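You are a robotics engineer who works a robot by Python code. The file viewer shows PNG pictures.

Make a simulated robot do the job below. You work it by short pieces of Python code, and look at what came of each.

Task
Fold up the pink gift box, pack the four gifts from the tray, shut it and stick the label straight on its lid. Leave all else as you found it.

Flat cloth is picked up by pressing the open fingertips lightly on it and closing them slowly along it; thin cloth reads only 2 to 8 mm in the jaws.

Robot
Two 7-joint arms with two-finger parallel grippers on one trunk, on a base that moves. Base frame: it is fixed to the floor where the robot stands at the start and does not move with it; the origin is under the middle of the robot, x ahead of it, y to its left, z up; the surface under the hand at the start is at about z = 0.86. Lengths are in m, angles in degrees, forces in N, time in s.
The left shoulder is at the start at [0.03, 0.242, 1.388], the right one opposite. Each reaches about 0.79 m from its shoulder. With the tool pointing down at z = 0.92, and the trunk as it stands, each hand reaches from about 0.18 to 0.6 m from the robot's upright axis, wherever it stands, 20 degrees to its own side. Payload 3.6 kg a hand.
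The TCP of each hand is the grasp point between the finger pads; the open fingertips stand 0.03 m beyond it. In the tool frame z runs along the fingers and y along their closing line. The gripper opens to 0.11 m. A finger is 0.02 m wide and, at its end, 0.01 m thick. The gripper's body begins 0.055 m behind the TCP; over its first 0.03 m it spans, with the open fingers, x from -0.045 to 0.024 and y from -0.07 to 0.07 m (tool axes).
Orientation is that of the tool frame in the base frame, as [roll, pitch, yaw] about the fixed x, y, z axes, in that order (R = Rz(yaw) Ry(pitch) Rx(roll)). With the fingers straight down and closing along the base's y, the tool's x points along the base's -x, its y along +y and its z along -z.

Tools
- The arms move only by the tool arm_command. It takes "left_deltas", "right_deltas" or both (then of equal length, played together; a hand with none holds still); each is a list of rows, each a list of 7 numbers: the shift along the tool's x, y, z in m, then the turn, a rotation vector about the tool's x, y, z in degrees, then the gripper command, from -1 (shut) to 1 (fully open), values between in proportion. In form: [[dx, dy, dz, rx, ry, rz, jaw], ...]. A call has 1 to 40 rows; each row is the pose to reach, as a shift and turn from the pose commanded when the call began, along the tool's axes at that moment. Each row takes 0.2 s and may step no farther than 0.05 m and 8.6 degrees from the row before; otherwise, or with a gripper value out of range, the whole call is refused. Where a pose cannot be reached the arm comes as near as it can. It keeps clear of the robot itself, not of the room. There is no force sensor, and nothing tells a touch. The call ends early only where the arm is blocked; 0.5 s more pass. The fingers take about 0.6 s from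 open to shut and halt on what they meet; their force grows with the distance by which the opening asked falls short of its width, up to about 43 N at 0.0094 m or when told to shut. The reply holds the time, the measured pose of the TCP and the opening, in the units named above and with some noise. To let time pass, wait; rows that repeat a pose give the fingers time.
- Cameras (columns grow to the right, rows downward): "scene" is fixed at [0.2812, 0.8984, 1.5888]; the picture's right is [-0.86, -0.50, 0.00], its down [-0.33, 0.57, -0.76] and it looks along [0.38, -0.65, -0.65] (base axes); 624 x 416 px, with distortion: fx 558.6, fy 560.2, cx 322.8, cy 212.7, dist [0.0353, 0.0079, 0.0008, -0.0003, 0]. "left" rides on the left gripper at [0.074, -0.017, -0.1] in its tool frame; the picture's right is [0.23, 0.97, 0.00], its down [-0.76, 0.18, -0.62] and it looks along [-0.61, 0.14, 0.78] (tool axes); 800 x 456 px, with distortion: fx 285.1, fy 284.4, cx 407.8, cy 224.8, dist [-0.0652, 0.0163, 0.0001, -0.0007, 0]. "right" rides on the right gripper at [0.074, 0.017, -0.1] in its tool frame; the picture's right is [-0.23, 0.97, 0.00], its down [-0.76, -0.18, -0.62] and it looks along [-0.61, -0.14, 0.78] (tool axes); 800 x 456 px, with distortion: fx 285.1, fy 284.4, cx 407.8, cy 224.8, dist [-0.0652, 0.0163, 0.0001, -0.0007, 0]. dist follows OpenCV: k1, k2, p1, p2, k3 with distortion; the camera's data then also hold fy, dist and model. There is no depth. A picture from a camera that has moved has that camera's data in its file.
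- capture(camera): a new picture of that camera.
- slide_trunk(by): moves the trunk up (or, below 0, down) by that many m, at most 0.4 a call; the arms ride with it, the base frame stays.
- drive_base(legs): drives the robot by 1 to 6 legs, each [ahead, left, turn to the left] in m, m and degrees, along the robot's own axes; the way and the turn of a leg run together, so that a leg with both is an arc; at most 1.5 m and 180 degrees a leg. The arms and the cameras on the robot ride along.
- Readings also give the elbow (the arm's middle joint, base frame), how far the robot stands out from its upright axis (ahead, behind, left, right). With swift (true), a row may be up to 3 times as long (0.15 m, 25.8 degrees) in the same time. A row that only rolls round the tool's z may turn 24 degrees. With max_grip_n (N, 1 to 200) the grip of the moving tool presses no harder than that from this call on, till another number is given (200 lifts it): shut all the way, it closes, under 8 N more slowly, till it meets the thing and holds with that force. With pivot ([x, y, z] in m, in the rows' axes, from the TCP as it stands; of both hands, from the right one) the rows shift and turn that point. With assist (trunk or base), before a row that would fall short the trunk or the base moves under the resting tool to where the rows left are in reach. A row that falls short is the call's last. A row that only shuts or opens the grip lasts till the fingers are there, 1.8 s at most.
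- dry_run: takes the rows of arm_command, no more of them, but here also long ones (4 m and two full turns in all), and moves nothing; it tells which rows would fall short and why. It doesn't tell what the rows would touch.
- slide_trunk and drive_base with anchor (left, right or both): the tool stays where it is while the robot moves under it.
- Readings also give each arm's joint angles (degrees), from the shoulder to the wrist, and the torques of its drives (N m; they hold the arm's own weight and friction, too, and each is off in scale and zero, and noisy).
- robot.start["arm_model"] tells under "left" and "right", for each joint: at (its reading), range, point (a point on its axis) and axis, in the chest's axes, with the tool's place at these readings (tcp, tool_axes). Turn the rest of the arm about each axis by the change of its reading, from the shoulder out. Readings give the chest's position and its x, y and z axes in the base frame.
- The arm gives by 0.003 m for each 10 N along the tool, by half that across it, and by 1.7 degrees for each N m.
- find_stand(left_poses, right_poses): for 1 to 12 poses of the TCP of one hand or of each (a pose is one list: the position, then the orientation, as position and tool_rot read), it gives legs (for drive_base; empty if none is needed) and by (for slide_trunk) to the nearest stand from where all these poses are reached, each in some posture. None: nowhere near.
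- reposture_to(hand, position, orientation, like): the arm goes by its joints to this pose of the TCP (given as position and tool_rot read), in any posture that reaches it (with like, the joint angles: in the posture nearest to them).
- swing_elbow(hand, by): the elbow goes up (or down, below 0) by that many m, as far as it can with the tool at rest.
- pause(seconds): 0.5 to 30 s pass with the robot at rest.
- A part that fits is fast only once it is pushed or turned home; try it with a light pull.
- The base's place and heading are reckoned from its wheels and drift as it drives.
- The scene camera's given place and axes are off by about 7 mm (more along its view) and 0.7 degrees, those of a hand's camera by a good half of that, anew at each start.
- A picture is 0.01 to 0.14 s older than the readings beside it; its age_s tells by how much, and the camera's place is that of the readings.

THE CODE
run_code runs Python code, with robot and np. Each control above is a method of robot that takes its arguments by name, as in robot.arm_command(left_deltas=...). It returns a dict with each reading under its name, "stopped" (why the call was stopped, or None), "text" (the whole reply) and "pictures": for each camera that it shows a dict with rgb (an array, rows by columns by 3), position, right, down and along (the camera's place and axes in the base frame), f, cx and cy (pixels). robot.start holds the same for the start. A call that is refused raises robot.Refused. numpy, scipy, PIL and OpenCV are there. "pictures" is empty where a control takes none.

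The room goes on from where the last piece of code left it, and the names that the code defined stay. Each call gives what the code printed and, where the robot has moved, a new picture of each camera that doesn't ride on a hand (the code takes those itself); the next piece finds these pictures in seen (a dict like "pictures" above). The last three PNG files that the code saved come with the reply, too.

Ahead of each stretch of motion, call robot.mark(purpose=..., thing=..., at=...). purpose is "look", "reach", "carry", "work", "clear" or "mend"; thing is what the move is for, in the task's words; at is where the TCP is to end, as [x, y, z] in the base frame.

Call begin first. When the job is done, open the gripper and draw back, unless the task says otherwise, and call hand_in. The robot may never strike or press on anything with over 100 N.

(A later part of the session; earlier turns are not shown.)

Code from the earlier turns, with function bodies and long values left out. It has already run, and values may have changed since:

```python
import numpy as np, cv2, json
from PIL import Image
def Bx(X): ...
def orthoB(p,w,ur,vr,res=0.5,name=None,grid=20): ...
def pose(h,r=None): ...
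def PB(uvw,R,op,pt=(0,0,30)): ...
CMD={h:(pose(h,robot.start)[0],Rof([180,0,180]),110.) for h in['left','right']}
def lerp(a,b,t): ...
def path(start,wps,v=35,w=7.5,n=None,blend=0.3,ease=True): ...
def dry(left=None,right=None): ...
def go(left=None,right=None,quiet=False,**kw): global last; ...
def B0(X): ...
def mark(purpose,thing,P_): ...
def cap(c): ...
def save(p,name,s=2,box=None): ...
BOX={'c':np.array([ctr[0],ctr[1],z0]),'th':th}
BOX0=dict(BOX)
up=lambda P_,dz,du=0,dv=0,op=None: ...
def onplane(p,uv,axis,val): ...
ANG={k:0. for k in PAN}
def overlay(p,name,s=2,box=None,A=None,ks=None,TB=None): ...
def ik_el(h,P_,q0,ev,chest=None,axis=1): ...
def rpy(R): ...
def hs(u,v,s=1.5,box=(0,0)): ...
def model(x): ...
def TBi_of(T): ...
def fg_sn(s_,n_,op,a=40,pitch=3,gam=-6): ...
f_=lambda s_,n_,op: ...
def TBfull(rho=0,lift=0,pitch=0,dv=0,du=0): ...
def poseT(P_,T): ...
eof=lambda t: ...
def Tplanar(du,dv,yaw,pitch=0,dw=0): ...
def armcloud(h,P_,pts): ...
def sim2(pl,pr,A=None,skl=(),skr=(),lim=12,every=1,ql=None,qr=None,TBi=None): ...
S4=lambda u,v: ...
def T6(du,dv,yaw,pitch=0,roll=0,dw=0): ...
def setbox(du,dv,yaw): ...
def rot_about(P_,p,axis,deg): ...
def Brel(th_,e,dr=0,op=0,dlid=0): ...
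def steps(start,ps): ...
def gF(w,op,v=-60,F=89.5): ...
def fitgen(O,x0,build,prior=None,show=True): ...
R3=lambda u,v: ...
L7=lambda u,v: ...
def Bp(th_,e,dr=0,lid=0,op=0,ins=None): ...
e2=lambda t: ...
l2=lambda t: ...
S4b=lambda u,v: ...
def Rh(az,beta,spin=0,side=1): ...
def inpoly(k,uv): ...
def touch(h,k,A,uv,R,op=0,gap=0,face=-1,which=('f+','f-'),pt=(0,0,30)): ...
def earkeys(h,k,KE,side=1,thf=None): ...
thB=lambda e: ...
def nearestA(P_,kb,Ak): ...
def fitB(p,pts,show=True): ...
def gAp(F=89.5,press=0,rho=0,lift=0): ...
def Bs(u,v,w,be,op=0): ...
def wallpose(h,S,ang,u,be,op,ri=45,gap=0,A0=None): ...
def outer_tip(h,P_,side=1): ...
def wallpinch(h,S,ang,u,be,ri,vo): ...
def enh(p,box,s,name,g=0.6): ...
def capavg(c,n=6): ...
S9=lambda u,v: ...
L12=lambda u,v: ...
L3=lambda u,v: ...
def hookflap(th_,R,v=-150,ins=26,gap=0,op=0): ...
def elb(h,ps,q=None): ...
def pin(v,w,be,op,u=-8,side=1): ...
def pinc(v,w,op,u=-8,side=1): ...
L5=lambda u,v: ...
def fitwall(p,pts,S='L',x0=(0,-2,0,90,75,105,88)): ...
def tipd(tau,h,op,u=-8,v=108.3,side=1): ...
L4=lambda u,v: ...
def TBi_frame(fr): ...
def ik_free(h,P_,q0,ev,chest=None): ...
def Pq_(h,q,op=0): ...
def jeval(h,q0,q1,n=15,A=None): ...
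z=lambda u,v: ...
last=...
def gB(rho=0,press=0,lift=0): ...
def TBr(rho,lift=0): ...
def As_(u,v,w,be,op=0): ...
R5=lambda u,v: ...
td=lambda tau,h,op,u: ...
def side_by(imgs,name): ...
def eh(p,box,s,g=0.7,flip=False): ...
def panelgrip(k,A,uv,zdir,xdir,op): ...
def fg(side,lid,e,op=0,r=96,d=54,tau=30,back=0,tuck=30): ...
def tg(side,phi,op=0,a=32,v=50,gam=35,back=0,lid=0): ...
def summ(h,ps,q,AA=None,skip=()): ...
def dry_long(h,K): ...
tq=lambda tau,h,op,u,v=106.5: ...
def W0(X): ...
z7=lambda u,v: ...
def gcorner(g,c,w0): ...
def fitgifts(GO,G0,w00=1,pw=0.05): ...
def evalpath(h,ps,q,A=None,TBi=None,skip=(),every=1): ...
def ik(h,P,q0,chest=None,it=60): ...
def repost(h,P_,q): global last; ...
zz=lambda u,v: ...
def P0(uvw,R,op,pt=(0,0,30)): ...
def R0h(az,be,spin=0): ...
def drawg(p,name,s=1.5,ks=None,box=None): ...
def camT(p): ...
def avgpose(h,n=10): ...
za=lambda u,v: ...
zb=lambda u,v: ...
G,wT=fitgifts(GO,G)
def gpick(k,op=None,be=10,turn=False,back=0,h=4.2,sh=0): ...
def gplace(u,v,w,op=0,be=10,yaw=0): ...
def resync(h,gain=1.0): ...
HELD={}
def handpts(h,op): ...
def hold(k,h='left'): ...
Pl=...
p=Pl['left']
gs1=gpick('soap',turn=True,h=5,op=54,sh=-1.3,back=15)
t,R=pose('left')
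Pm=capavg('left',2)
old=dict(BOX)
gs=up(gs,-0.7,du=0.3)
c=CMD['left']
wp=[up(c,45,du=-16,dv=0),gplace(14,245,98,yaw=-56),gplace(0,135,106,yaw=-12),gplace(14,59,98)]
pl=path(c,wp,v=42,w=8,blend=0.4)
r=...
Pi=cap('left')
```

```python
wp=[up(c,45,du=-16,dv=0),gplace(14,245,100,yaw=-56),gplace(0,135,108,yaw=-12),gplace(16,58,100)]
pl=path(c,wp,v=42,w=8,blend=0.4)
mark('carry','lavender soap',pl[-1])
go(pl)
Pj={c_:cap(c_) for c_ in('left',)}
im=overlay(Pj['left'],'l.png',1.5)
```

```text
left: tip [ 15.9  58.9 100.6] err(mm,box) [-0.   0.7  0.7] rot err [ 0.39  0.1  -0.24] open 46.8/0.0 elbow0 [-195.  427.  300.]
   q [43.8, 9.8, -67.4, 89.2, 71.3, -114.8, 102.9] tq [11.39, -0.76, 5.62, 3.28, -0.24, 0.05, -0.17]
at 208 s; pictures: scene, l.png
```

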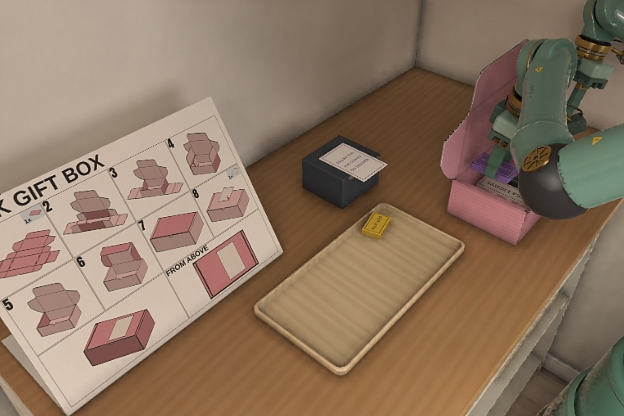

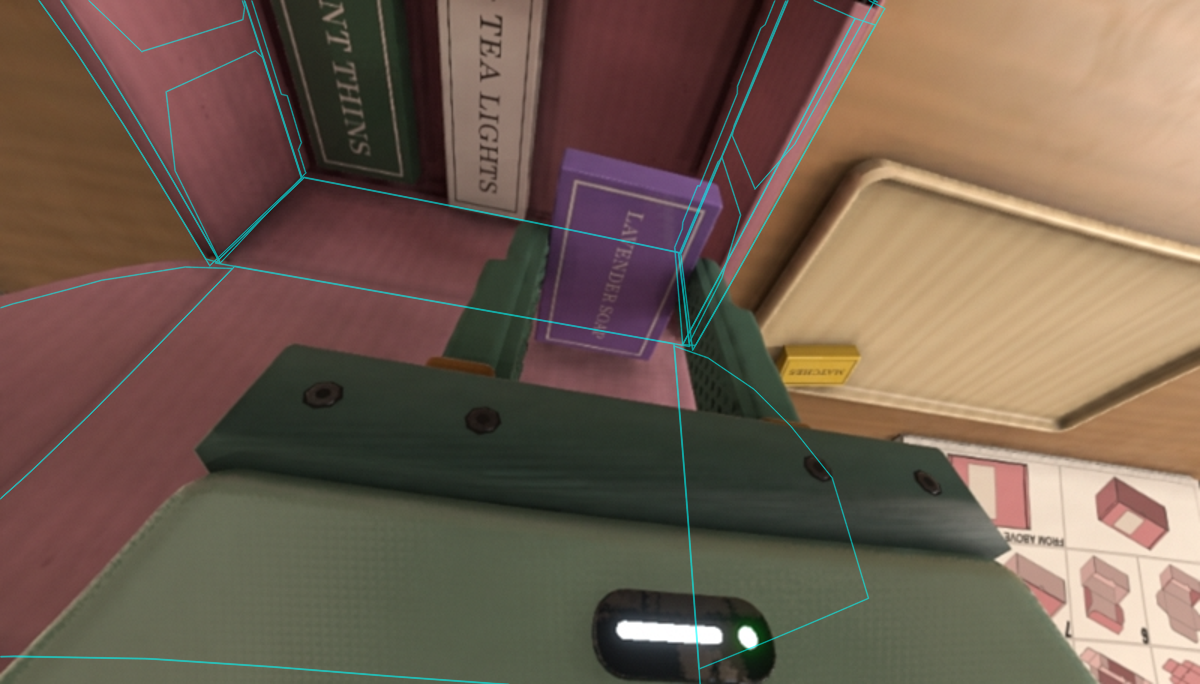

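```python
p=Pj['left'];print(np.round(np.vstack([onplane(p,np.array([hs(*uv)]),2,15) for uv in((526,218),(543,40),(449,203))]),1))
pl2=path(CMD['left'],[gplace(24,56,42),gplace(27,56.5,16),gplace(27,56.5,5.2)],v=27,blend=0.3)
mark('carry','lavender soap',pl2[-1])
go(pl2)
Pk=cap('left');overlay(Pk,'l.png',1.5)
c=CMD['left'];HELD.clear()
G['match'][:2]=[109,362]
hov=gpick('match',be=5,back=55,op=70)
a=[up(c,0,op=53),gplace(25,56.5,24,53),gplace(18,55,60,54),gplace(10,58,97,56)]
pl=a+path(a[-1],[gplace(0,150,110,60,yaw=2),gplace(12,268,104,66,be=8,yaw=7),gplace(100,262,80,70,be=6,yaw=13),hov],v=42,w=8,blend=0.4,ease=False)
pl=pl[:-1]+[lerp(pl[-2],hov,0.72),hov]
sim2(pl+[gpick('match',be=5,op=66,h=3.5)],None,ANG,[],[],18);print(dry(pl))
```

```text
[[ 60.   17.8  15. ]
 [-27.1  17.6  15. ]
 [ 60.3 -24.   15. ]]
left: tip [24.7 58.   5.5] err(mm,box) [-2.2  1.4  0.4] rot err [0.1 0.2 0.1] open 46.8/0.0 elbow0 [-210.  401.  284.]
   q [40.1, 5.4, -70.6, 70.0, 57.0, -92.3, 87.9] tq [11.06, -1.02, 4.64, 3.29, -0.22, -0.02, -0.16]
 0 |L [27 57  5] e0 dq1 m28j2 el402 {'f+:table': 5, 'f+:base': 3, 'f+:eBL': 14, 'f+:oL': 15, 'f+:bL': 9, 'f+:iL': 7, 'f-:table': 5, 'f-:base': 3, 'body:lid': 15, 'body:oL': 7, 'body:bL': 3, 'body:iL': 6, 'body:dL': 15} |R [  15 -213   92] e0 dq0 m34j6 el-160 {} hh161
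 1 |L [25 56 24] e0 dq5 m29j2 el409 {'f+:eBL': 14, 'f+:oL': 15, 'f+:bL': 9, 'f+:iL': 7, 'body:lid': 17, 'body:dL': 17} |R [  15 -213   92] e0 dq0 m34j6 el-160 {} hh157
 2 |L [18 55 60] e0 dq9 m31j2 el417 {'f+:oL': 17, 'f+:bL': 10, 'f+:iL': 9} |R [  15 -213   92] e0 dq0 m34j6 el-160 {} hh146
 3 |L [10 58 97] e0 dq10 m33j2 el427 {'f+:bL': 17, 'f+:iL': 17} |R [  15 -213   92] e0 dq0 m34j6 el-160 {} hh148
 4 |L [  6  99 103] e0 dq7 m40j2 el465 {} |R [  15 -213   92] e0 dq0 m34j6 el-160 {} hh189
 5 |L [  2 141 108] e0 dq7 m41j4 el501 {} |R [  15 -213   92] e0 dq0 m34j6 el-160 {} hh230
 6 |L [  4 183 108] e0 dq6 m39j4 el533 {} |R [  15 -213   92] e0 dq0 m34j6 el-160 {} hh271
 7 |L [  8 224 106] e0 dq6 m38j4 el560 {} |R [  15 -213   92] e0 dq0 m34j6 el-160 {} hh311
 8 |L [ 25 261 101] e0 dq5 m43j4 el573 {} |R [  15 -213   92] e0 dq0 m34j6 el-160 {} hh347
 9 |L [ 64 264  90] e0 dq12 m55j4 el550 {} |R [  15 -213   92] e0 dq0 m34j6 el-160 {} hh356
10 |L [104 259  78] e0 dq14 m49j2 el517 {'body:dL': 16} |R [  15 -213   92] e0 dq0 m34j6 el-160 {} hh356
11 |L [130 250  66] e0 dq12 m43j2 el487 {} |R [  15 -213   92] e0 dq0 m34j6 el-160 {} hh349
12 |L [140 247  62] e0 dq6 m41j2 el474 {} |R [  15 -213   92] e0 dq0 m34j6 el-160 {} hh347
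13 |L [144 248   6] e0 dq18 m34j2 el437 {'f+:table': 7, 'f+:tray': -8, 'f+:gifts': -14, 'f-:table': 7, 'f-:tray': -8, 'f-:gifts': -7, 'body:label': 17} |R [  15 -213   92] e0 dq0 m34j6 el-160 {} hh350
every row is in reach
at 209 s; pictures: scene, l.png
```

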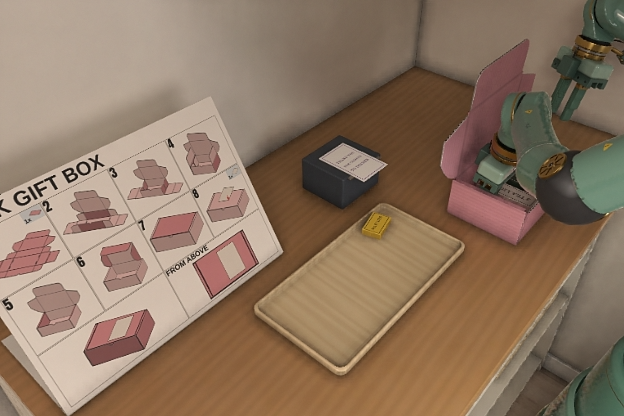

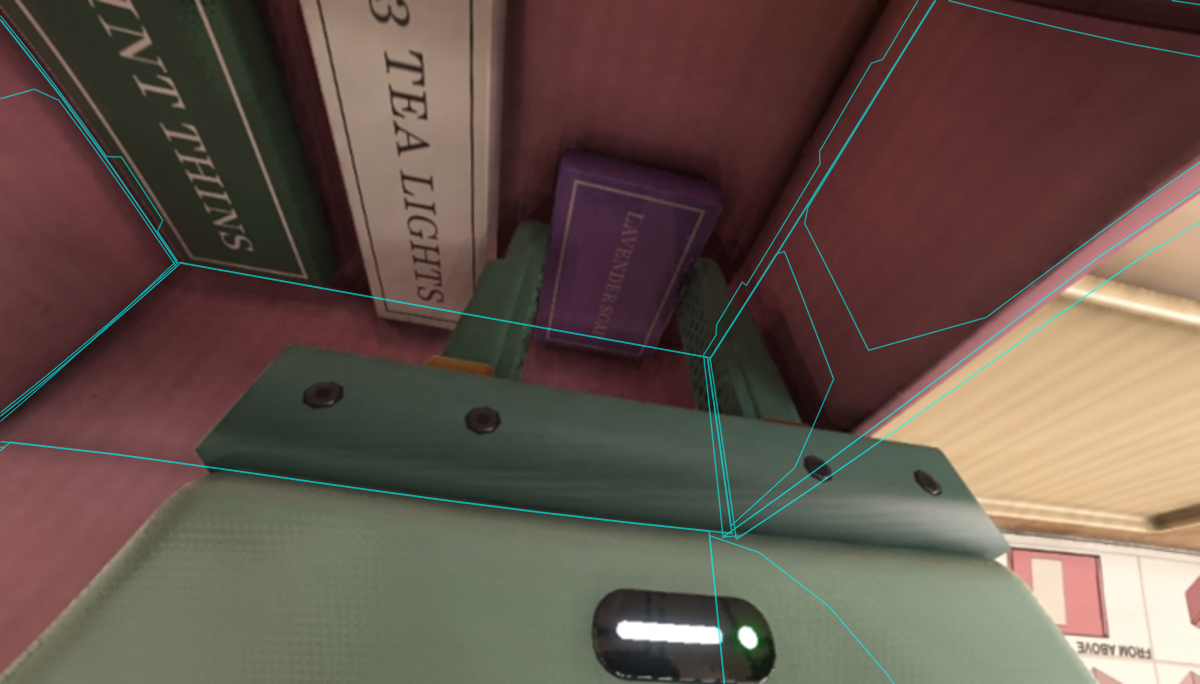

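```python
mark('clear','lavender soap',pl[3])
go(pl[:1],quiet=True,max_grip_n=200)
mark('reach','matches',hov)
go(pl[1:])
Pl={c_:capavg(c_,3) for c_ in('left','scene')}
drawg(Pl['left'],'l.png',1.8,['match']);overlay(Pl['scene'],'s.png',4,(400,10,624,280))
old=dict(BOX);BOX.update(BOX0)
try: orthoB(Pl['left'],13,(60,160),(290,420),0.15,'r.png',10)
finally: BOX.update(old)
```

```text
left: tip [138.2 249.4  61.7] err(mm,box) [-1.2  2.6 -0.1] rot err [-0.    0.41  0.06] open 70.1/70.0 elbow0 [-173.  477.  340.]
   q [50.0, 18.2, -54.5, 57.2, 72.9, -95.8, 72.7] tq [15.23, 2.65, 4.91, 2.68, -0.14, 0.1, -0.14]
at 213 s; pictures: scene, l.png, s.png, r.png
```

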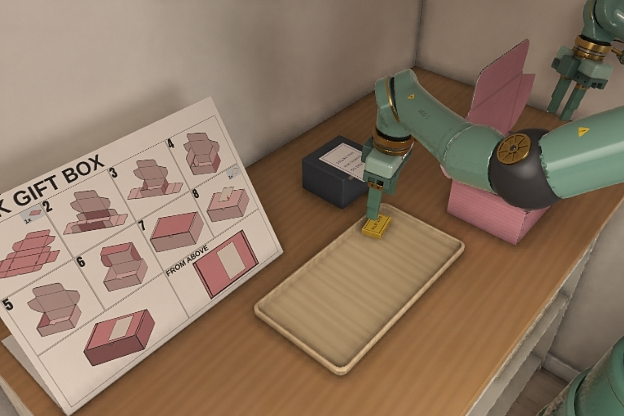

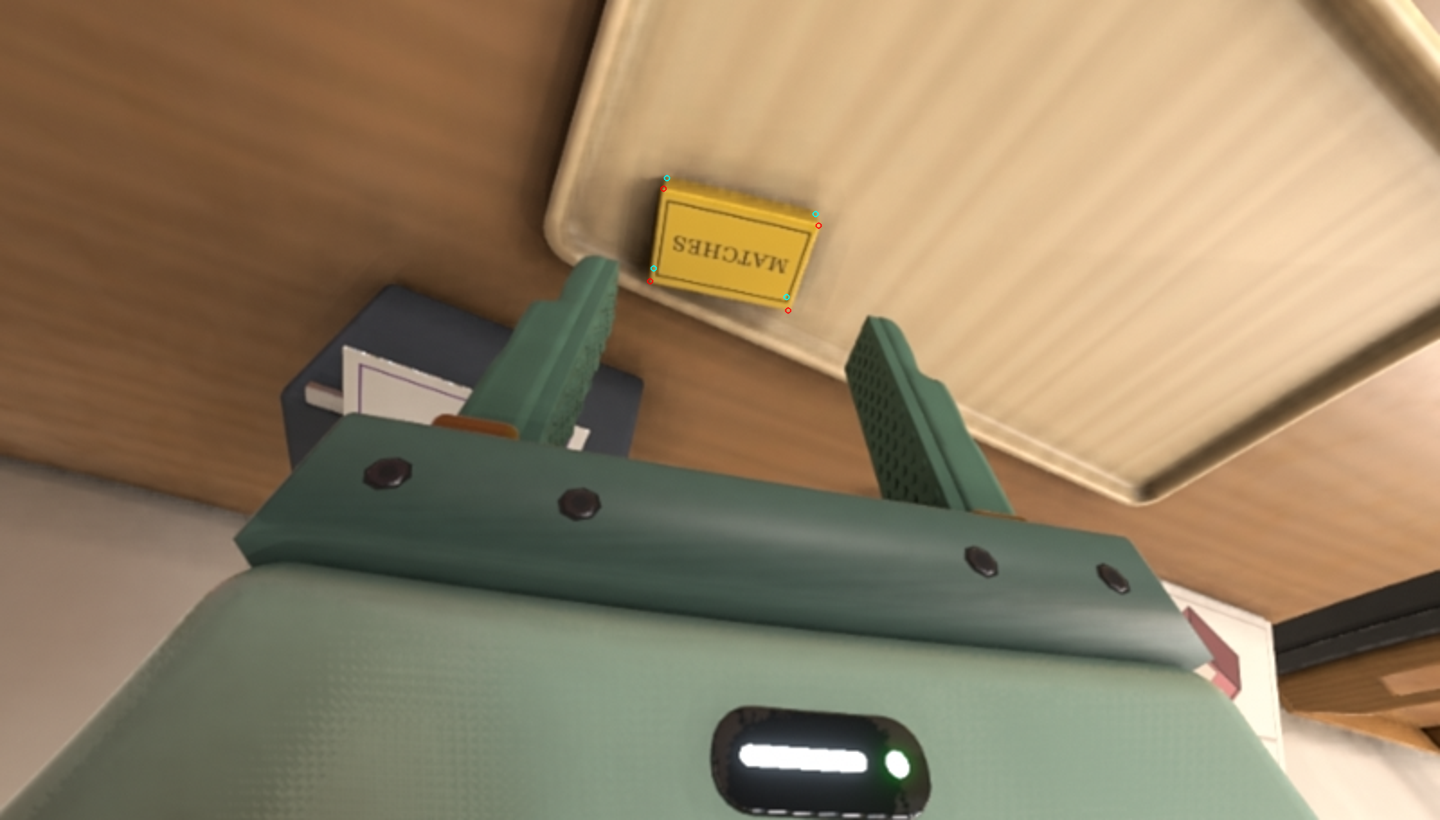

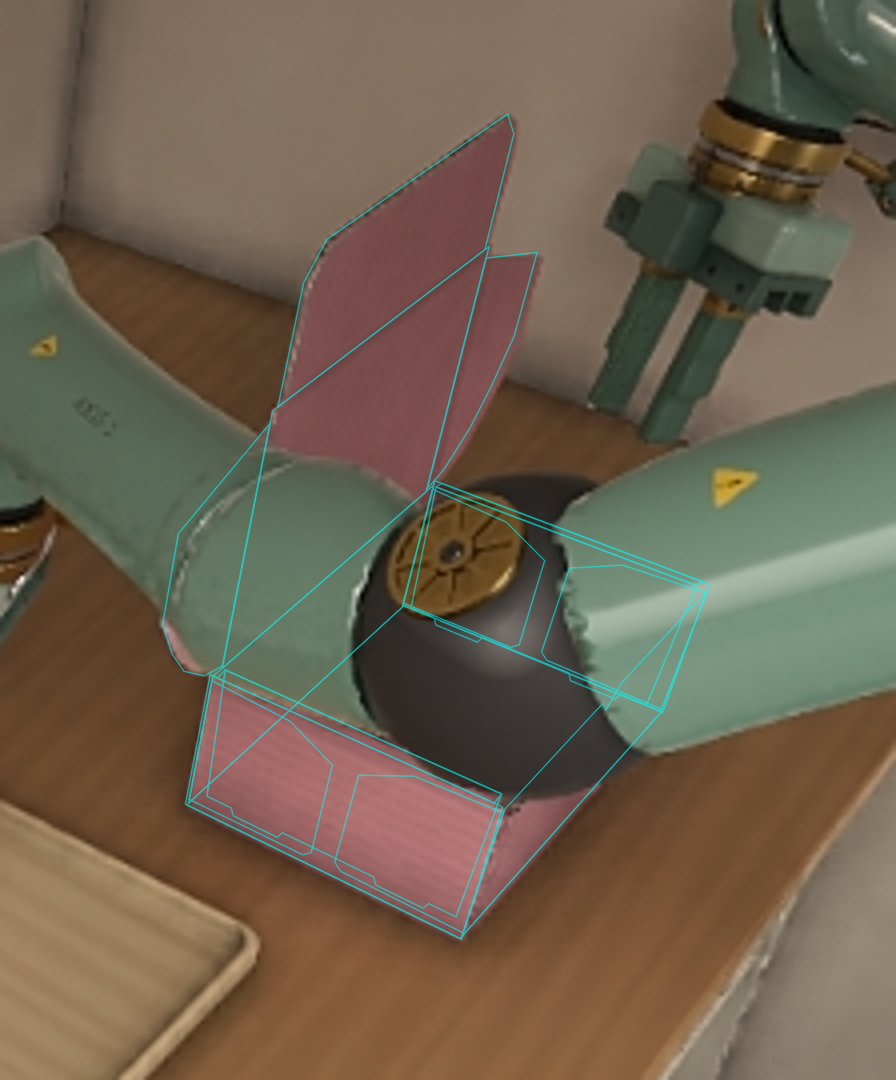

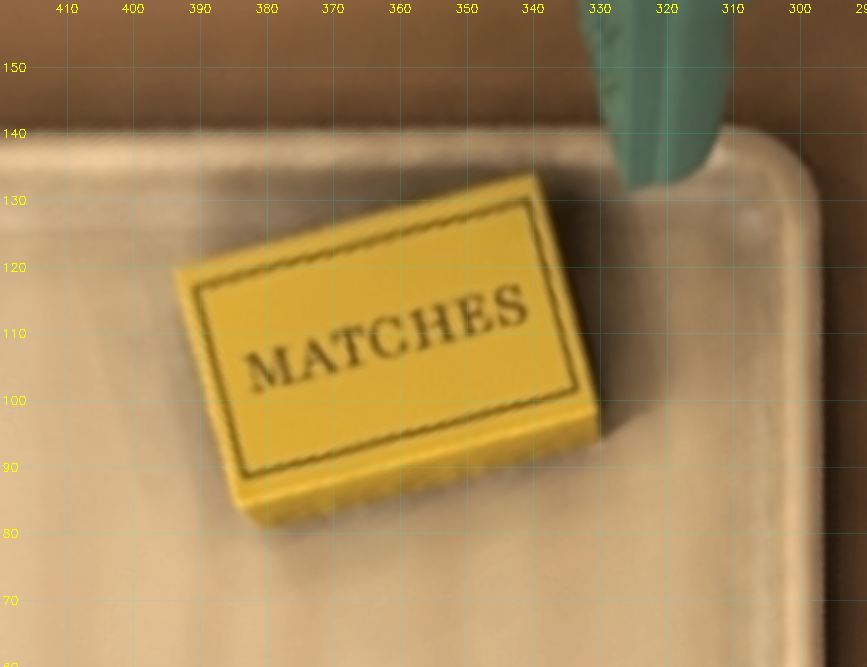

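```python
G['match'][:3]=[109,362,14.8]
resync('left',0.6)
gq=up(gpick('match',be=5,op=66,h=3.6),0,du=-2,dv=-0.5)
pl=path(CMD['left'],[gq],v=24)
mark('reach','matches',gq)
go(pl)
go([(gq[0],gq[1],0.)],max_grip_n=20)
hold('match')
c=CMD['left']
wp=[up(c,42,du=-18,dv=6),gplace(30,268,92,be=5,yaw=10),gplace(-18,170,106,be=5,yaw=2),gplace(-32,56,98,be=5)]
pl=path(c,wp,v=42,w=8,blend=0.4)
sim2([(a_[0],a_[1],55.) for a_ in pl],None,ANG,[('held','gifts'),('held','tray'),('f+','gifts'),('f-','gifts')],[],20);print(dry(pl))
Pi=cap('left');drawg(Pi,'l.png',1.5,['match'])
```

```text
left: tip [142.1 248.4   7.1] err(mm,box) [-0.3  0.9  0.7] rot err [ 0.15 -0.17 -0.1 ] open 66.1/66.0 elbow0 [-167.  442.  331.]
   q [49.8, 11.7, -55.8, 40.4, 66.2, -81.4, 61.9] tq [14.96, 2.62, 3.44, 3.13, -0.15, 0.13, -0.17]
left: tip [142.1 248.8   7.6] err(mm,box) [-0.3  1.3  1.2] rot err [ 0.15 -0.17 -0.1 ] open 55.2/0.0 elbow0 [-171.  441.  330.]
   q [49.8, 11.8, -55.7, 40.6, 66.3, -81.5, 62.0] tq [15.56, 1.65, 4.56, 2.8, -0.07, -0.06, -0.19]
 0 |L [134 250  27] e0 dq11 m39j2 el466 {'f+:tray': 11, 'f-:tray': 11} |R [  15 -213   92] e0 dq0 m34j6 el-160 {} hh348
 1 |L [107 256  55] e0 dq17 m47j2 el504 {'body:dL': 18} |R [  15 -213   92] e0 dq0 m34j6 el-160 {} hh352
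 2 |L [ 71 262  73] e0 dq14 m53j2 el537 {'body:dL': 19} |R [  15 -213   92] e0 dq0 m34j6 el-160 {} hh356
 3 |L [ 35 257  89] e0 dq12 m49j4 el559 {} |R [  15 -213   92] e0 dq0 m34j6 el-160 {} hh345
 4 |L [ 10 227  98] e0 dq6 m43j4 el555 {'body:dL': 17} |R [  15 -213   92] e0 dq0 m34j6 el-160 {} hh314
 5 |L [ -7 191 103] e0 dq5 m40j4 el537 {} |R [  15 -213   92] e0 dq0 m34j6 el-160 {} hh279
 6 |L [-19 152 104] e0 dq5 m40j4 el512 {} |R [  15 -213   92] e0 dq0 m34j6 el-160 {} hh241
 7 |L [-25 112 102] e0 dq6 m43j2 el481 {'held:oL': 18, 'held:bL': 15, 'held:iL': 17} |R [  15 -213   92] e0 dq0 m34j6 el-160 {} hh202
 8 |L [-30  72  99] e0 dq6 m36j2 el447 {'f+:oL': 19, 'f+:bL': 16, 'f+:iL': 18, 'held:bL': 14, 'held:iL': 15} |R [  15 -213   92] e0 dq0 m34j6 el-160 {} hh162
 9 |L [-32  56  98] e0 dq3 m34j2 el433 {'f+:bL': 20, 'f+:iL': 20} |R [  15 -213   92] e0 dq0 m34j6 el-160 {} hh146
every row is in reach
at 215 s; pictures: scene, l.png
```

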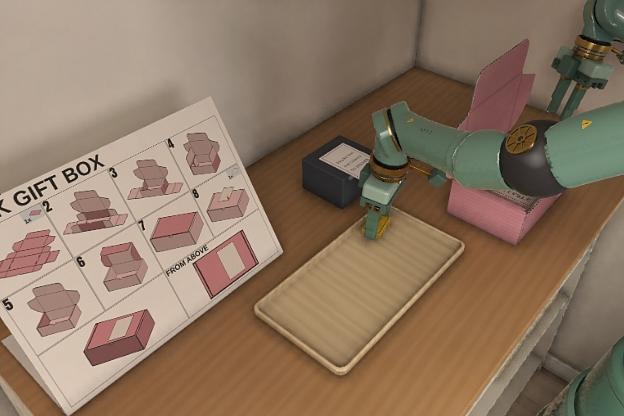

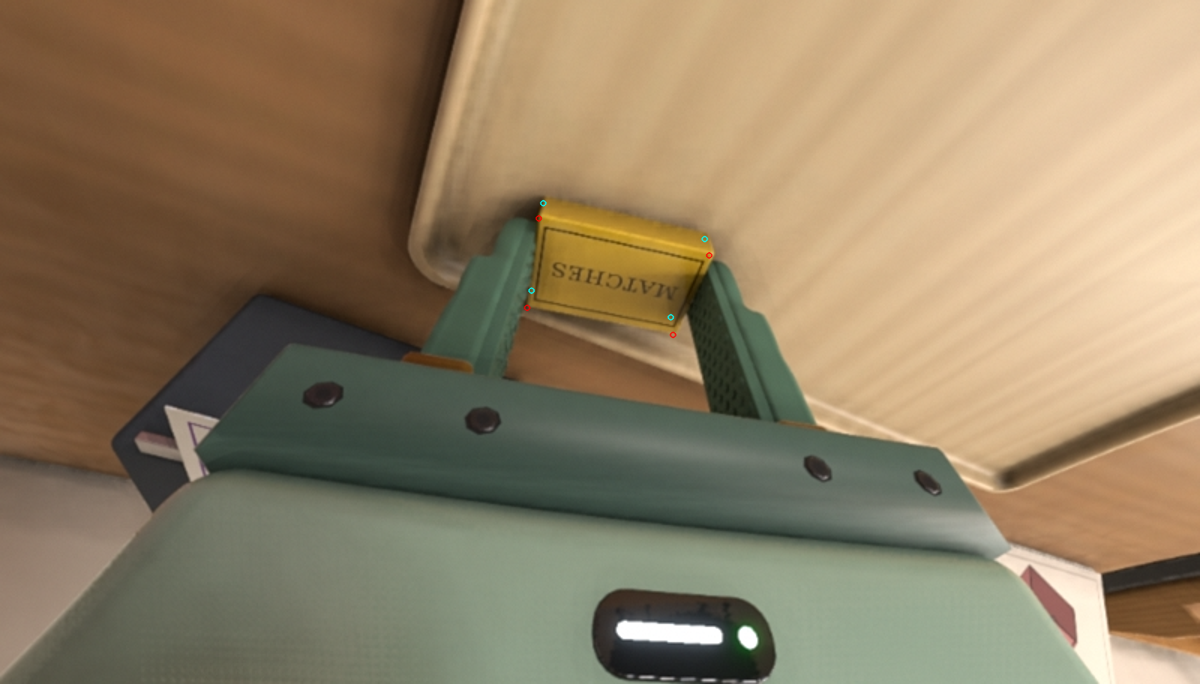

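```python
mark('carry','matches',pl[-1])
go(pl)
Pj={c_:capavg(c_,2) for c_ in('left',)}
im=overlay(Pj['left'],'l.png',1.5)
orthoB(Pj['left'],13,(-80,80),(-20,120),0.18,'r.png',10)
```

```text
left: tip [-32.1  56.8  97.2] err(mm,box) [-0.1  0.6 -0.8] rot err [ 0.4  -0.    0.02] open 55.2/0.0 elbow0 [-202.  434.  295.]
   q [42.4, 11.0, -70.0, 94.7, 78.3, -120.1, 111.1] tq [10.59, -0.67, 5.4, 3.31, -0.09, 0.07, -0.16]
at 218 s; pictures: scene, l.png, r.png
```

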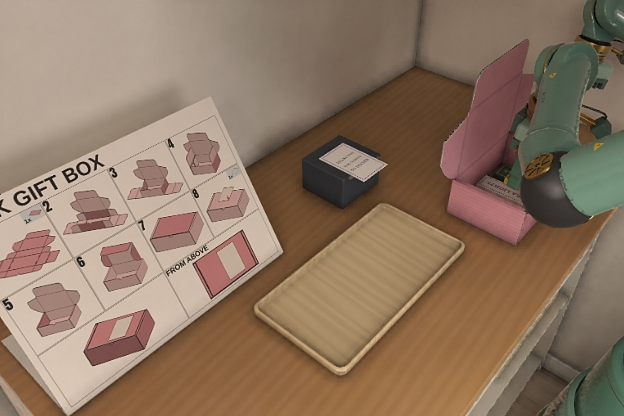

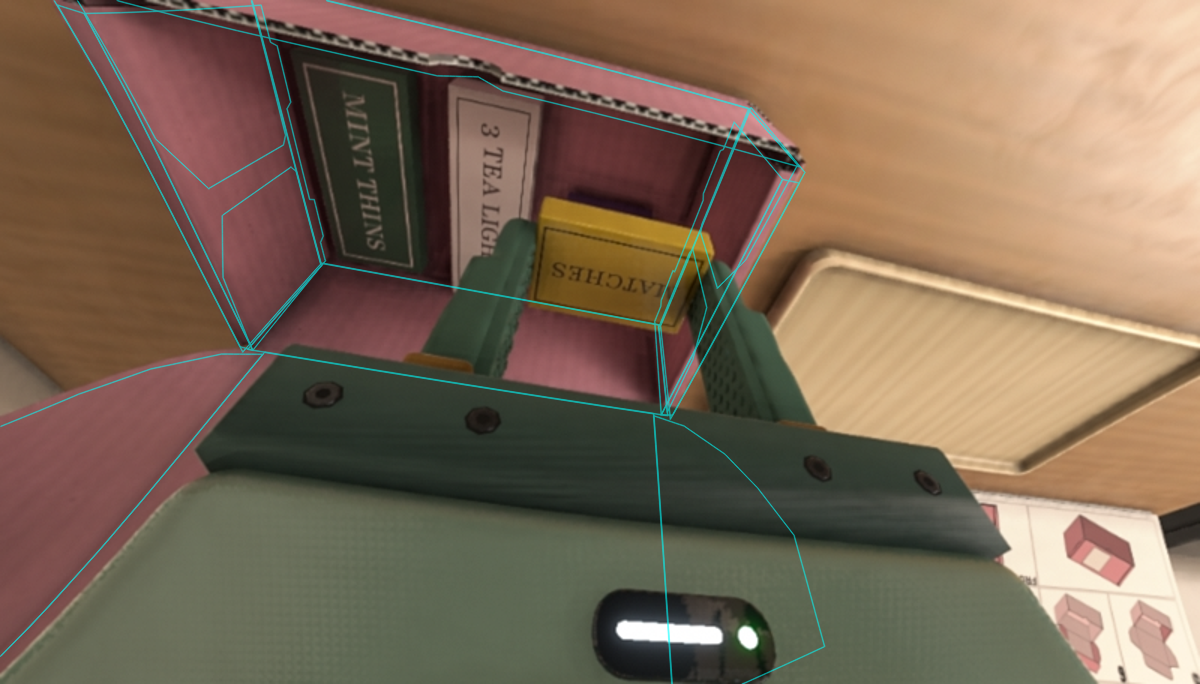

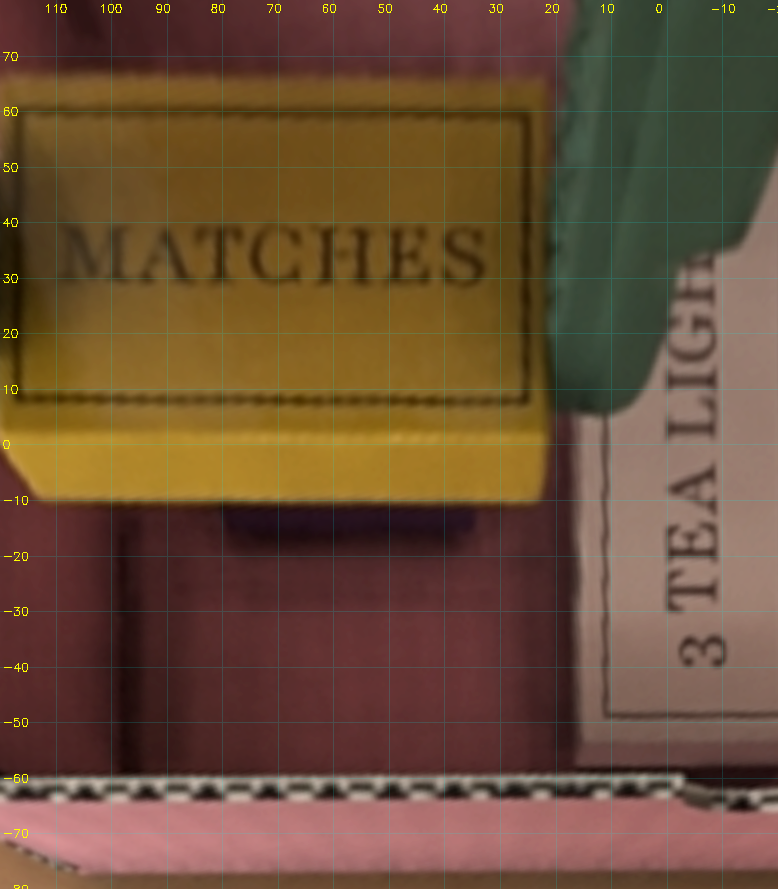

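```python
pl2=path(CMD['left'],[gplace(-34.5,56,42,be=5),gplace(-34.5,56.5,17,be=5),gplace(-34,56.5,4.8,be=5)],v=27,blend=0.3)
mark('carry','matches',pl2[-1])
go(pl2)
Pk=cap('left');overlay(Pk,'l.png',1.5);HELD.clear()
```

```text
left: tip [-33.6  57.2   3.7] err(mm,box) [ 0.4  0.6 -1.1] rot err [ 0.2 -0.   0. ] open 55.2/0.0 elbow0 [-226.  421.  273.]
   q [36.6, 8.7, -73.0, 79.9, 61.9, -99.5, 96.1] tq [10.31, -2.49, 4.82, 3.77, -0.19, 0.07, -0.22]
at 219 s; pictures: scene, l.png
```

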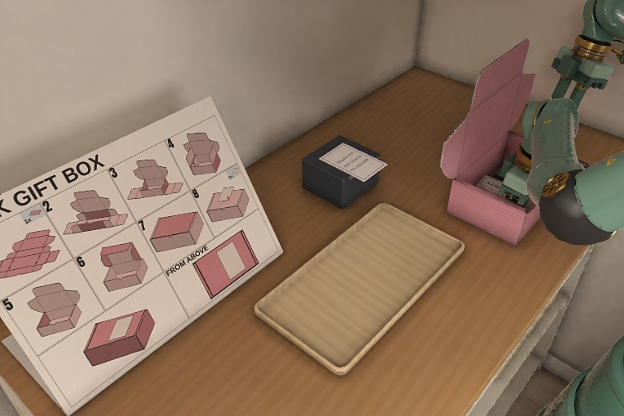

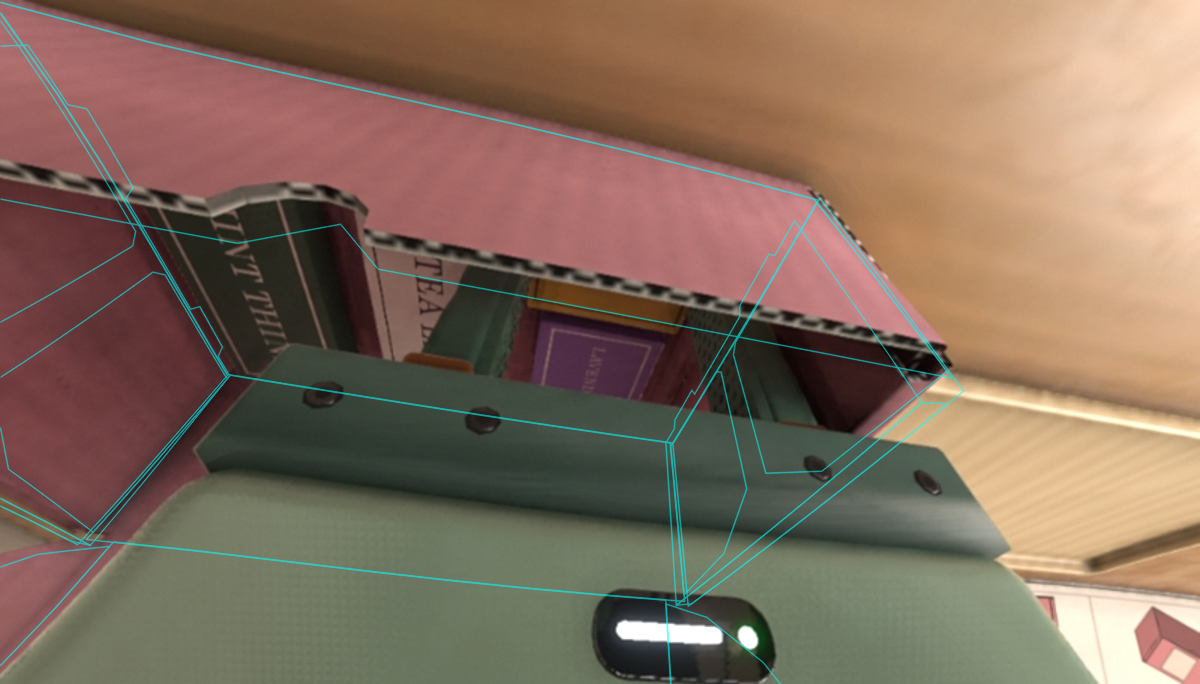

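```python
print([l for l in last['text'].split('\n') if 'trunk' in l or 'chest' in l])
def with_dz(dz):
    return None if dz==0 else dz
sk=[(f,k_) for f in('f+','f-') for k_ in('dL','dR','tuck')]
def shiftP(P_,dz): return (P_[0]-[0,0,dz/1000],P_[1],P_[2])
for dz in(0,60,100):
    print('dz',dz)
    for ev in(-190,-160,-130):
        q,e,pts=ik_el('right',shiftP(fg(-1,0,0)[0],dz),[42,13,0,64,91,-135,-36],ev);print('  R grip',ev,q.round(0),round(e,1))
    q,e,pts=ik_el('left',shiftP(tg(1,0)[0],dz),[81,16,-90,66,126,-67,-30],520);print('  L tuck',q.round(0),round(e,1),B0(pts[3]).round(0))
```

```text
['trunk travel left (down, up): [-0.502, 0.261]', 'chest position: [0.0205, 0.0521, 1.3885]', 'chest axes: [[0.9832, -0.1806, -0.0275], [0.1807, 0.9835, 0.0001], [0.027, -0.0051, 0.9996]]']
dz 0
  R grip -190 [  31.   21.  -12.   86.  103. -129.  -24.] 0.0
  R grip -160 [  30.   15.   -4.   86.  102. -140.  -21.] 0.0
  R grip -130 [  30.    8.    3.   86.  101. -150.  -19.] 0.0
  L tuck [  88.   27. -103.   88.  124.  -54.  -26.] 0.0 [-122.  520.  501.]
dz 60
  R grip -190 [  29.   22.  -16.   78.   94. -115.  -38.] 0.0
  R grip -160 [  28.   15.   -6.   78.   90. -124.  -38.] 0.0
  R grip -130 [  28.    9.    2.   78.   86. -132.  -38.] 0.0
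  L tuck [ 72.  26. -90.  83. 113. -60. -26.] 0.0 [-135.  514.  428.]
dz 100
  R grip -190 [  29.   22.  -20.   71.   91. -105.  -47.] 0.0
  R grip -160 [  27.   15.   -9.   71.   85. -114.  -47.] 0.0
  R grip -130 [  27.    9.    1.   71.   79. -121.  -48.] 0.0
  L tuck [ 68.  25. -90.  78. 111. -57. -31.] 0.0 [-140.  504.  406.]
at 219 s; pictures: none, as the robot has not moved
```

```python
c=CMD['left']
a=[up(c,0,op=60.5,dv=-0.5),gplace(-34,55.5,24,60.5,be=5),gplace(-33,54,62,60.5,be=5),gplace(-30,56,102,56,be=6)]
TH,_=tg(1,0,op=34,a=46,v=126)
TG,_=tg(1,0,op=30,a=32,v=55)
b=path(a[-1],[PB([-5,105,190],Rh(50,20,0),44),PB([45,140,258],Rh(12,33,0),36),TH],v=36,w=8.2,blend=0.45)
g_=path(TH,[TG],v=25)
rot=[tg(1,p_,a=32,v=55)[0] for p_ in(5,12,20,28,36,44,52,59,64)]
AA=[ANG]*(len(a)+len(b)+len(g_))+[dict(ANG,tuck=p_) for p_ in(5,12,20,28,36,44,52,59,64)]
sim2(a+b+g_+rot,None,AA,[('f+','tuck'),('f-','tuck')],[],16)
print(steps(c,a+b+g_+rot).max(0),dry(a+b+g_+rot))
```

```text
0 |L [-34  56   5] e0 dq0 m32j2 el421 {'f+:table': 6, 'f+:base': 4, 'f+:eFL': 11, 'f+:oL': 12, 'f+:bL': 6, 'f+:iL': 4, 'f-:table': 6, 'f-:base': 4, 'body:F': 13, 'body:eFL': 13, 'body:oL': 9, 'body:bL': 6, 'body:iL': 8} |R [  15 -213   92] e0 dq0 m34j6 el-160 {} hh158
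 1 |L [-34  56  24] e0 dq4 m32j2 el425 {'f+:eFL': 11, 'f+:oL': 13, 'f+:bL': 6, 'f+:iL': 4} |R [  15 -213   92] e0 dq0 m34j6 el-160 {} hh153
 2 |L [-33  54  62] e0 dq9 m33j2 el429 {'f+:bL': 10, 'f+:iL': 10} |R [  15 -213   92] e0 dq0 m34j6 el-160 {} hh144
 3 |L [-30  56 102] e0 dq8 m34j2 el434 {} |R [  15 -213   92] e0 dq0 m34j6 el-160 {} hh146
 4 |L [-27  61 111] e0 dq4 m36j2 el444 {} |R [  15 -213   92] e0 dq0 m34j6 el-160 {} hh152
 5 |L [-22  71 127] e0 dq7 m39j2 el462 {} |R [  15 -213   92] e0 dq0 m34j6 el-160 {} hh162
 6 |L [-17  80 144] e0 dq8 m36j4 el479 {} |R [  15 -213   92] e0 dq0 m34j6 el-160 {} hh175
 7 |L [-13  89 160] e0 dq9 m33j4 el497 {} |R [  15 -213   92] e0 dq0 m34j6 el-160 {} hh189
 8 |L [ -7  97 176] e0 dq10 m30j4 el513 {} |R [  15 -213   92] e0 dq0 m34j6 el-160 {} hh205
 9 |L [  0 105 191] e0 dq11 m28j4 el529 {} |R [  15 -213   92] e0 dq0 m34j6 el-160 {} hh223
10 |L [  8 113 206] e0 dq12 m28j4 el543 {} |R [  15 -213   92] e0 dq0 m34j6 el-160 {} hh242
11 |L [ 18 120 219] e0 dq12 m28j4 el555 {} |R [  15 -213   92] e0 dq0 m34j6 el-160 {} hh260
12 |L [ 27 127 233] e0 dq13 m31j4 el563 {} |R [  15 -213   92] e0 dq0 m34j6 el-160 {} hh273
13 |L [ 38 132 245] e0 dq12 m34j4 el566 {} |R [  15 -213   92] e0 dq0 m34j6 el-160 {} hh285
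14 |L [ 49 135 256] e0 dq12 m39j4 el564 {} |R [  15 -213   92] e0 dq0 m34j6 el-160 {} hh295
15 |L [ 66 130 260] e0 dq11 m48j4 el548 {} |R [  15 -213   92] e0 dq0 m34j6 el-160 {} hh297
16 |L [ 73 126 261] e0 dq4 m52j4 el539 {} |R [  15 -213   92] e0 dq0 m34j6 el-160 {} hh297
17 |L [ 73 116 259] e0 dq1 m52j2 el533 {} |R [  15 -213   92] e0 dq0 m34j6 el-160 {} hh287
18 |L [ 73  98 256] e0 dq2 m49j2 el520 {} |R [  15 -213   92] e0 dq0 m34j6 el-160 {} hh269
19 |L [ 73  80 252] e0 dq2 m47j2 el508 {} |R [  15 -213   92] e0 dq0 m34j6 el-160 {} hh252
20 |L [ 73  62 248] e0 dq3 m44j2 el494 {} |R [  15 -213   92] e0 dq0 m34j6 el-160 {} hh235
21 |L [ 73  55 247] e0 dq1 m43j2 el489 {} |R [  15 -213   92] e0 dq0 m34j6 el-160 {} hh228
22 |L [ 70  55 247] e0 dq6 m45j2 el496 {} |R [  15 -213   92] e0 dq0 m34j6 el-160 {} hh232
23 |L [ 67  55 247] e0 dq8 m44j4 el505 {} |R [  15 -213   92] e0 dq0 m34j6 el-160 {} hh230
24 |L [ 62  55 245] e0 dq10 m37j4 el512 {} |R [  15 -213   92] e0 dq0 m34j6 el-160 {} hh228
25 |L [ 58  55 244] e0 dq10 m32j4 el518 {} |R [  15 -213   92] e0 dq0 m34j6 el-160 {} hh226
26 |L [ 54  55 242] e0 dq11 m28j4 el522 {} |R [  15 -213   92] e0 dq0 m34j6 el-160 {} hh224
27 |L [ 51  55 239] e0 dq12 m25j4 el525 {} |R [  15 -213   92] e0 dq0 m34j6 el-160 {} hh223
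28 |L [ 48  55 236] e0 dq12 m23j4 el527 {} |R [  15 -213   92] e0 dq0 m34j6 el-160 {} hh222
29 |L [ 45  55 233] e0 dq11 m23j4 el528 {} |R [  15 -213   92] e0 dq0 m34j6 el-160 {} hh220
30 |L [ 44  55 230] e0 dq8 m24j4 el527 {} |R [  15 -213   92] e0 dq0 m34j6 el-160 {} hh220
[40.07658085  8.        ] every row is in reach
at 219 s; pictures: scene
```

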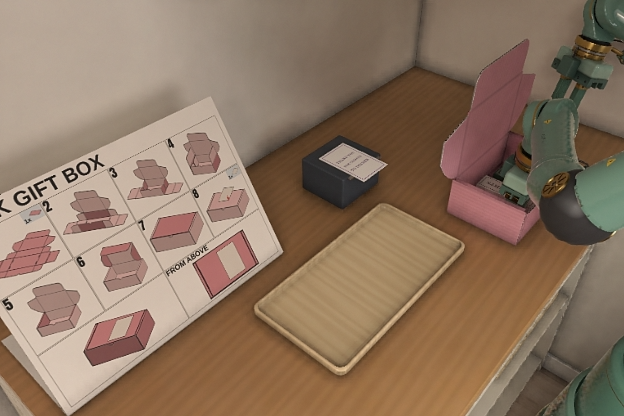

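```python
mark('clear','matches',a[-1])
go(a[:1],quiet=True,max_grip_n=200)
b2=path(a[-1],[PB([-5,105,190],Rh(50,20,0),44),PB([45,140,258],Rh(12,33,0),36),TH],v=36,w=8.2,blend=0.45,ease=False)
b2=b2[:-1]+[lerp(b2[-2],TH,0.7),TH]
print(steps(CMD['left'],a[1:]+b2).max(0))
mark('reach','tuck flap of the pink gift box',TH)
go(a[1:]+b2)
Pn={c_:capavg(c_,4) for c_ in('left','right','scene')}
overlay(Pn['left'],'l.png',1.8);save(Pn['left'],'r.png',1.8);overlay(Pn['scene'],'s.png',4,(400,10,624,280))
```

```text
[40.07658085  7.85992409]
left: tip [ 73.2 124.6 261.1] err(mm,box) [-0.  -1.4  0.1] rot err [ 0.1  -0.16 -0.3 ] open 34.1/34.0 elbow0 [-179.  539.  365.]
   q [52.7, 30.1, -47.0, 92.6, 111.8, -101.0, -12.5] tq [13.84, 2.75, 6.93, 2.51, 0.4, 0.39, -0.13]
at 223 s; pictures: scene, l.png, r.png, s.png
```

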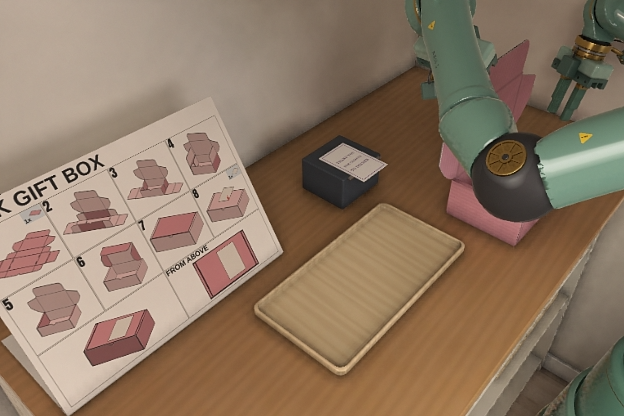

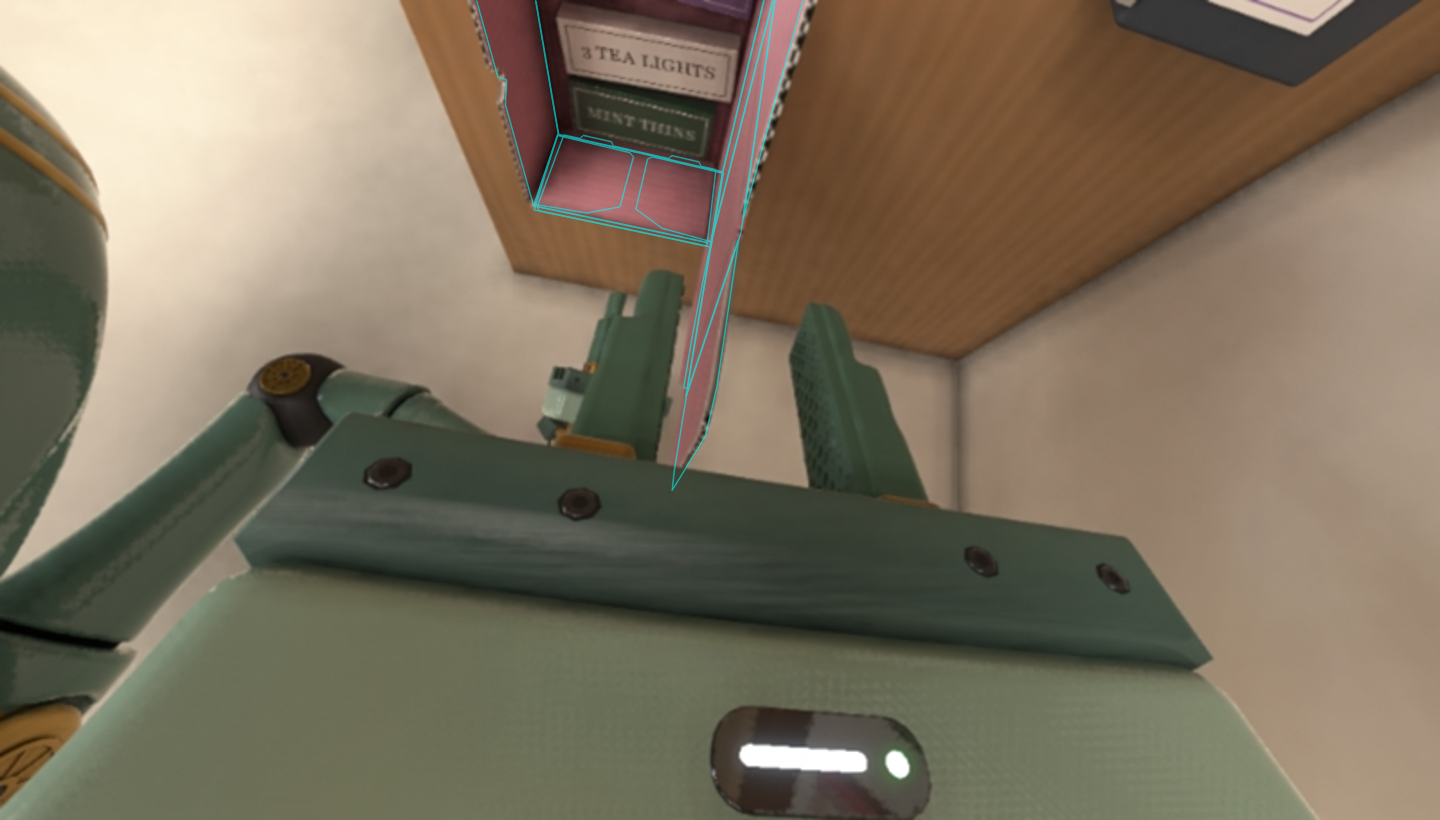

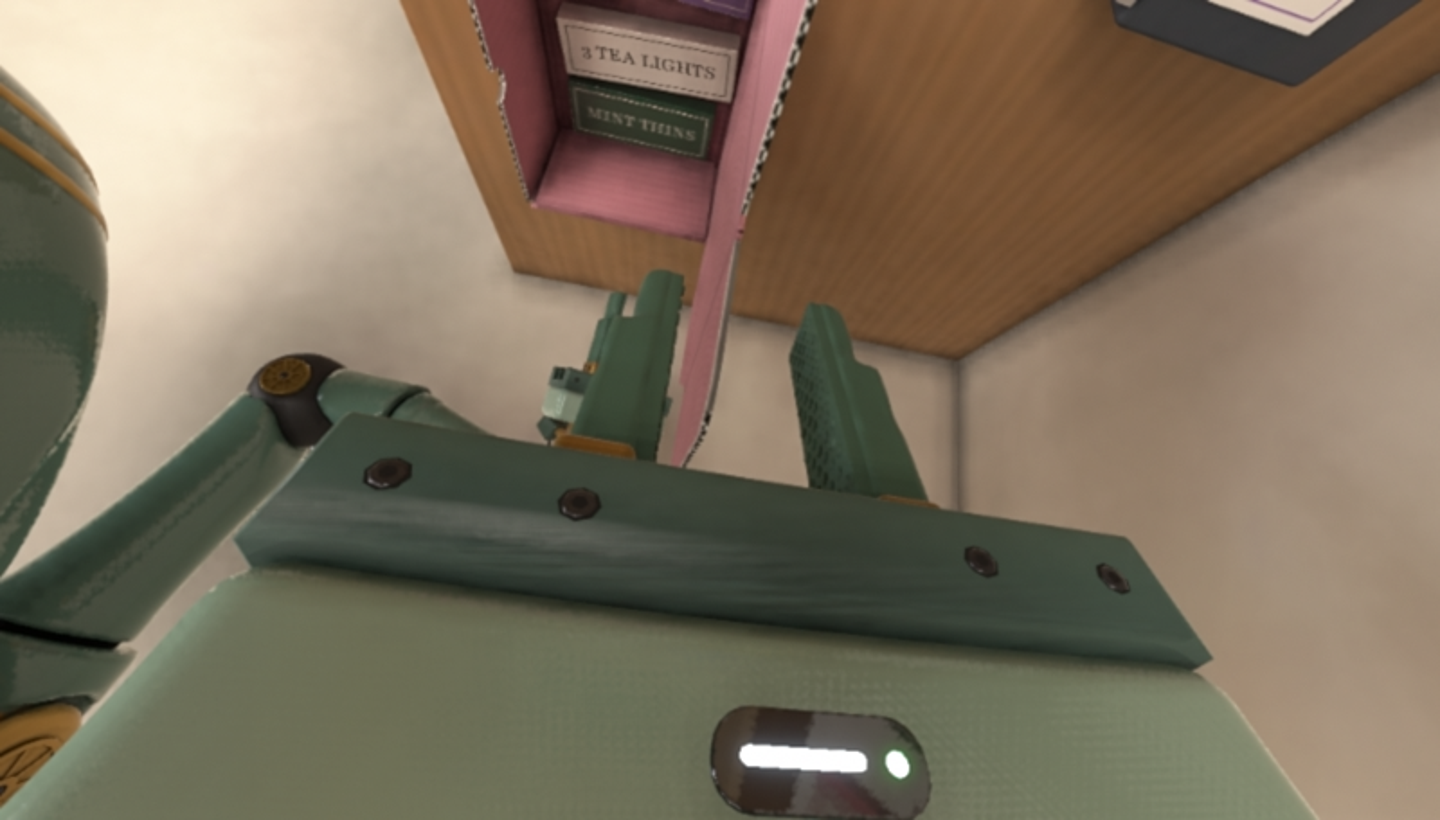

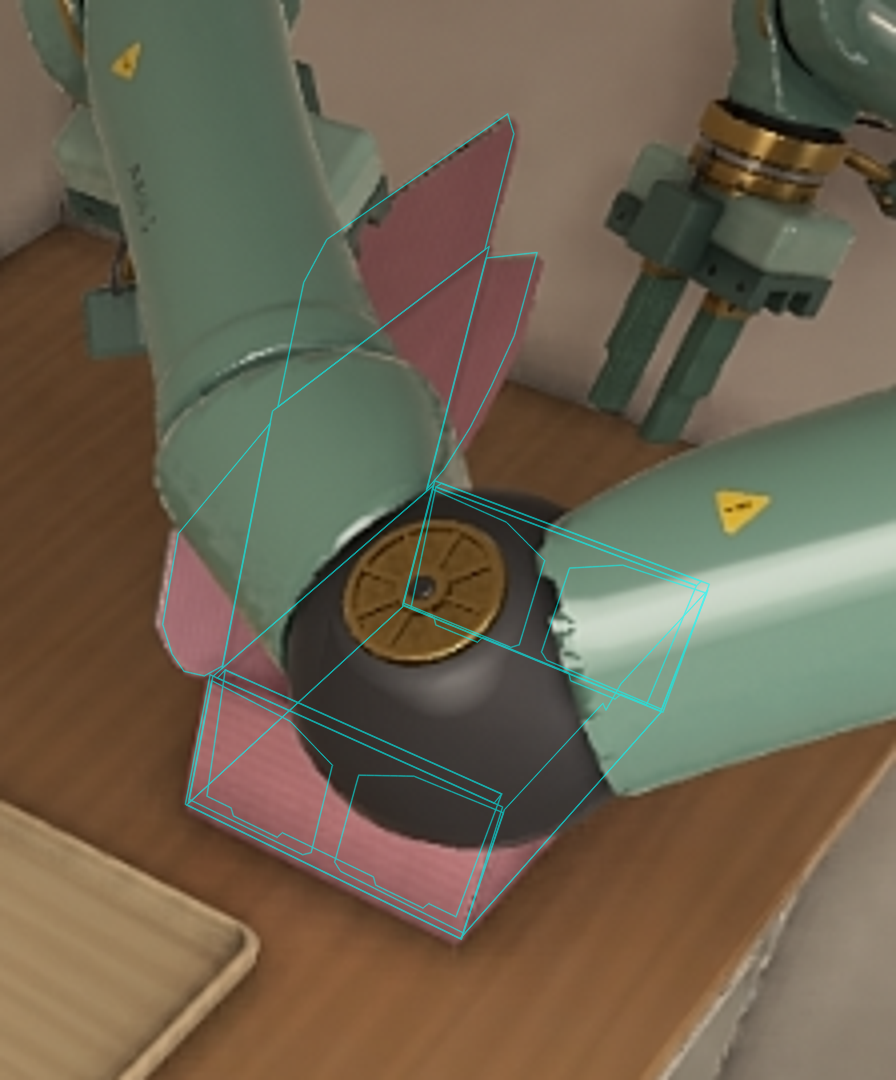

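```python
p=Pn['left'];print(Bx(p['position']).round(1))
a1=overlay(p,None,8,(360,90,450,270));a2=np.array(Image.fromarray(p['rgb']).crop((360,90,450,270)).resize((720,1440),Image.BICUBIC))
side_by([a1,a2],'l.png')
a1=overlay(p,None,6,(250,0,450,150));Image.fromarray(a1).save('r.png')
```

```text
[ 54.6 258.3 328.9]
at 223 s; pictures: l.png, r.png
```

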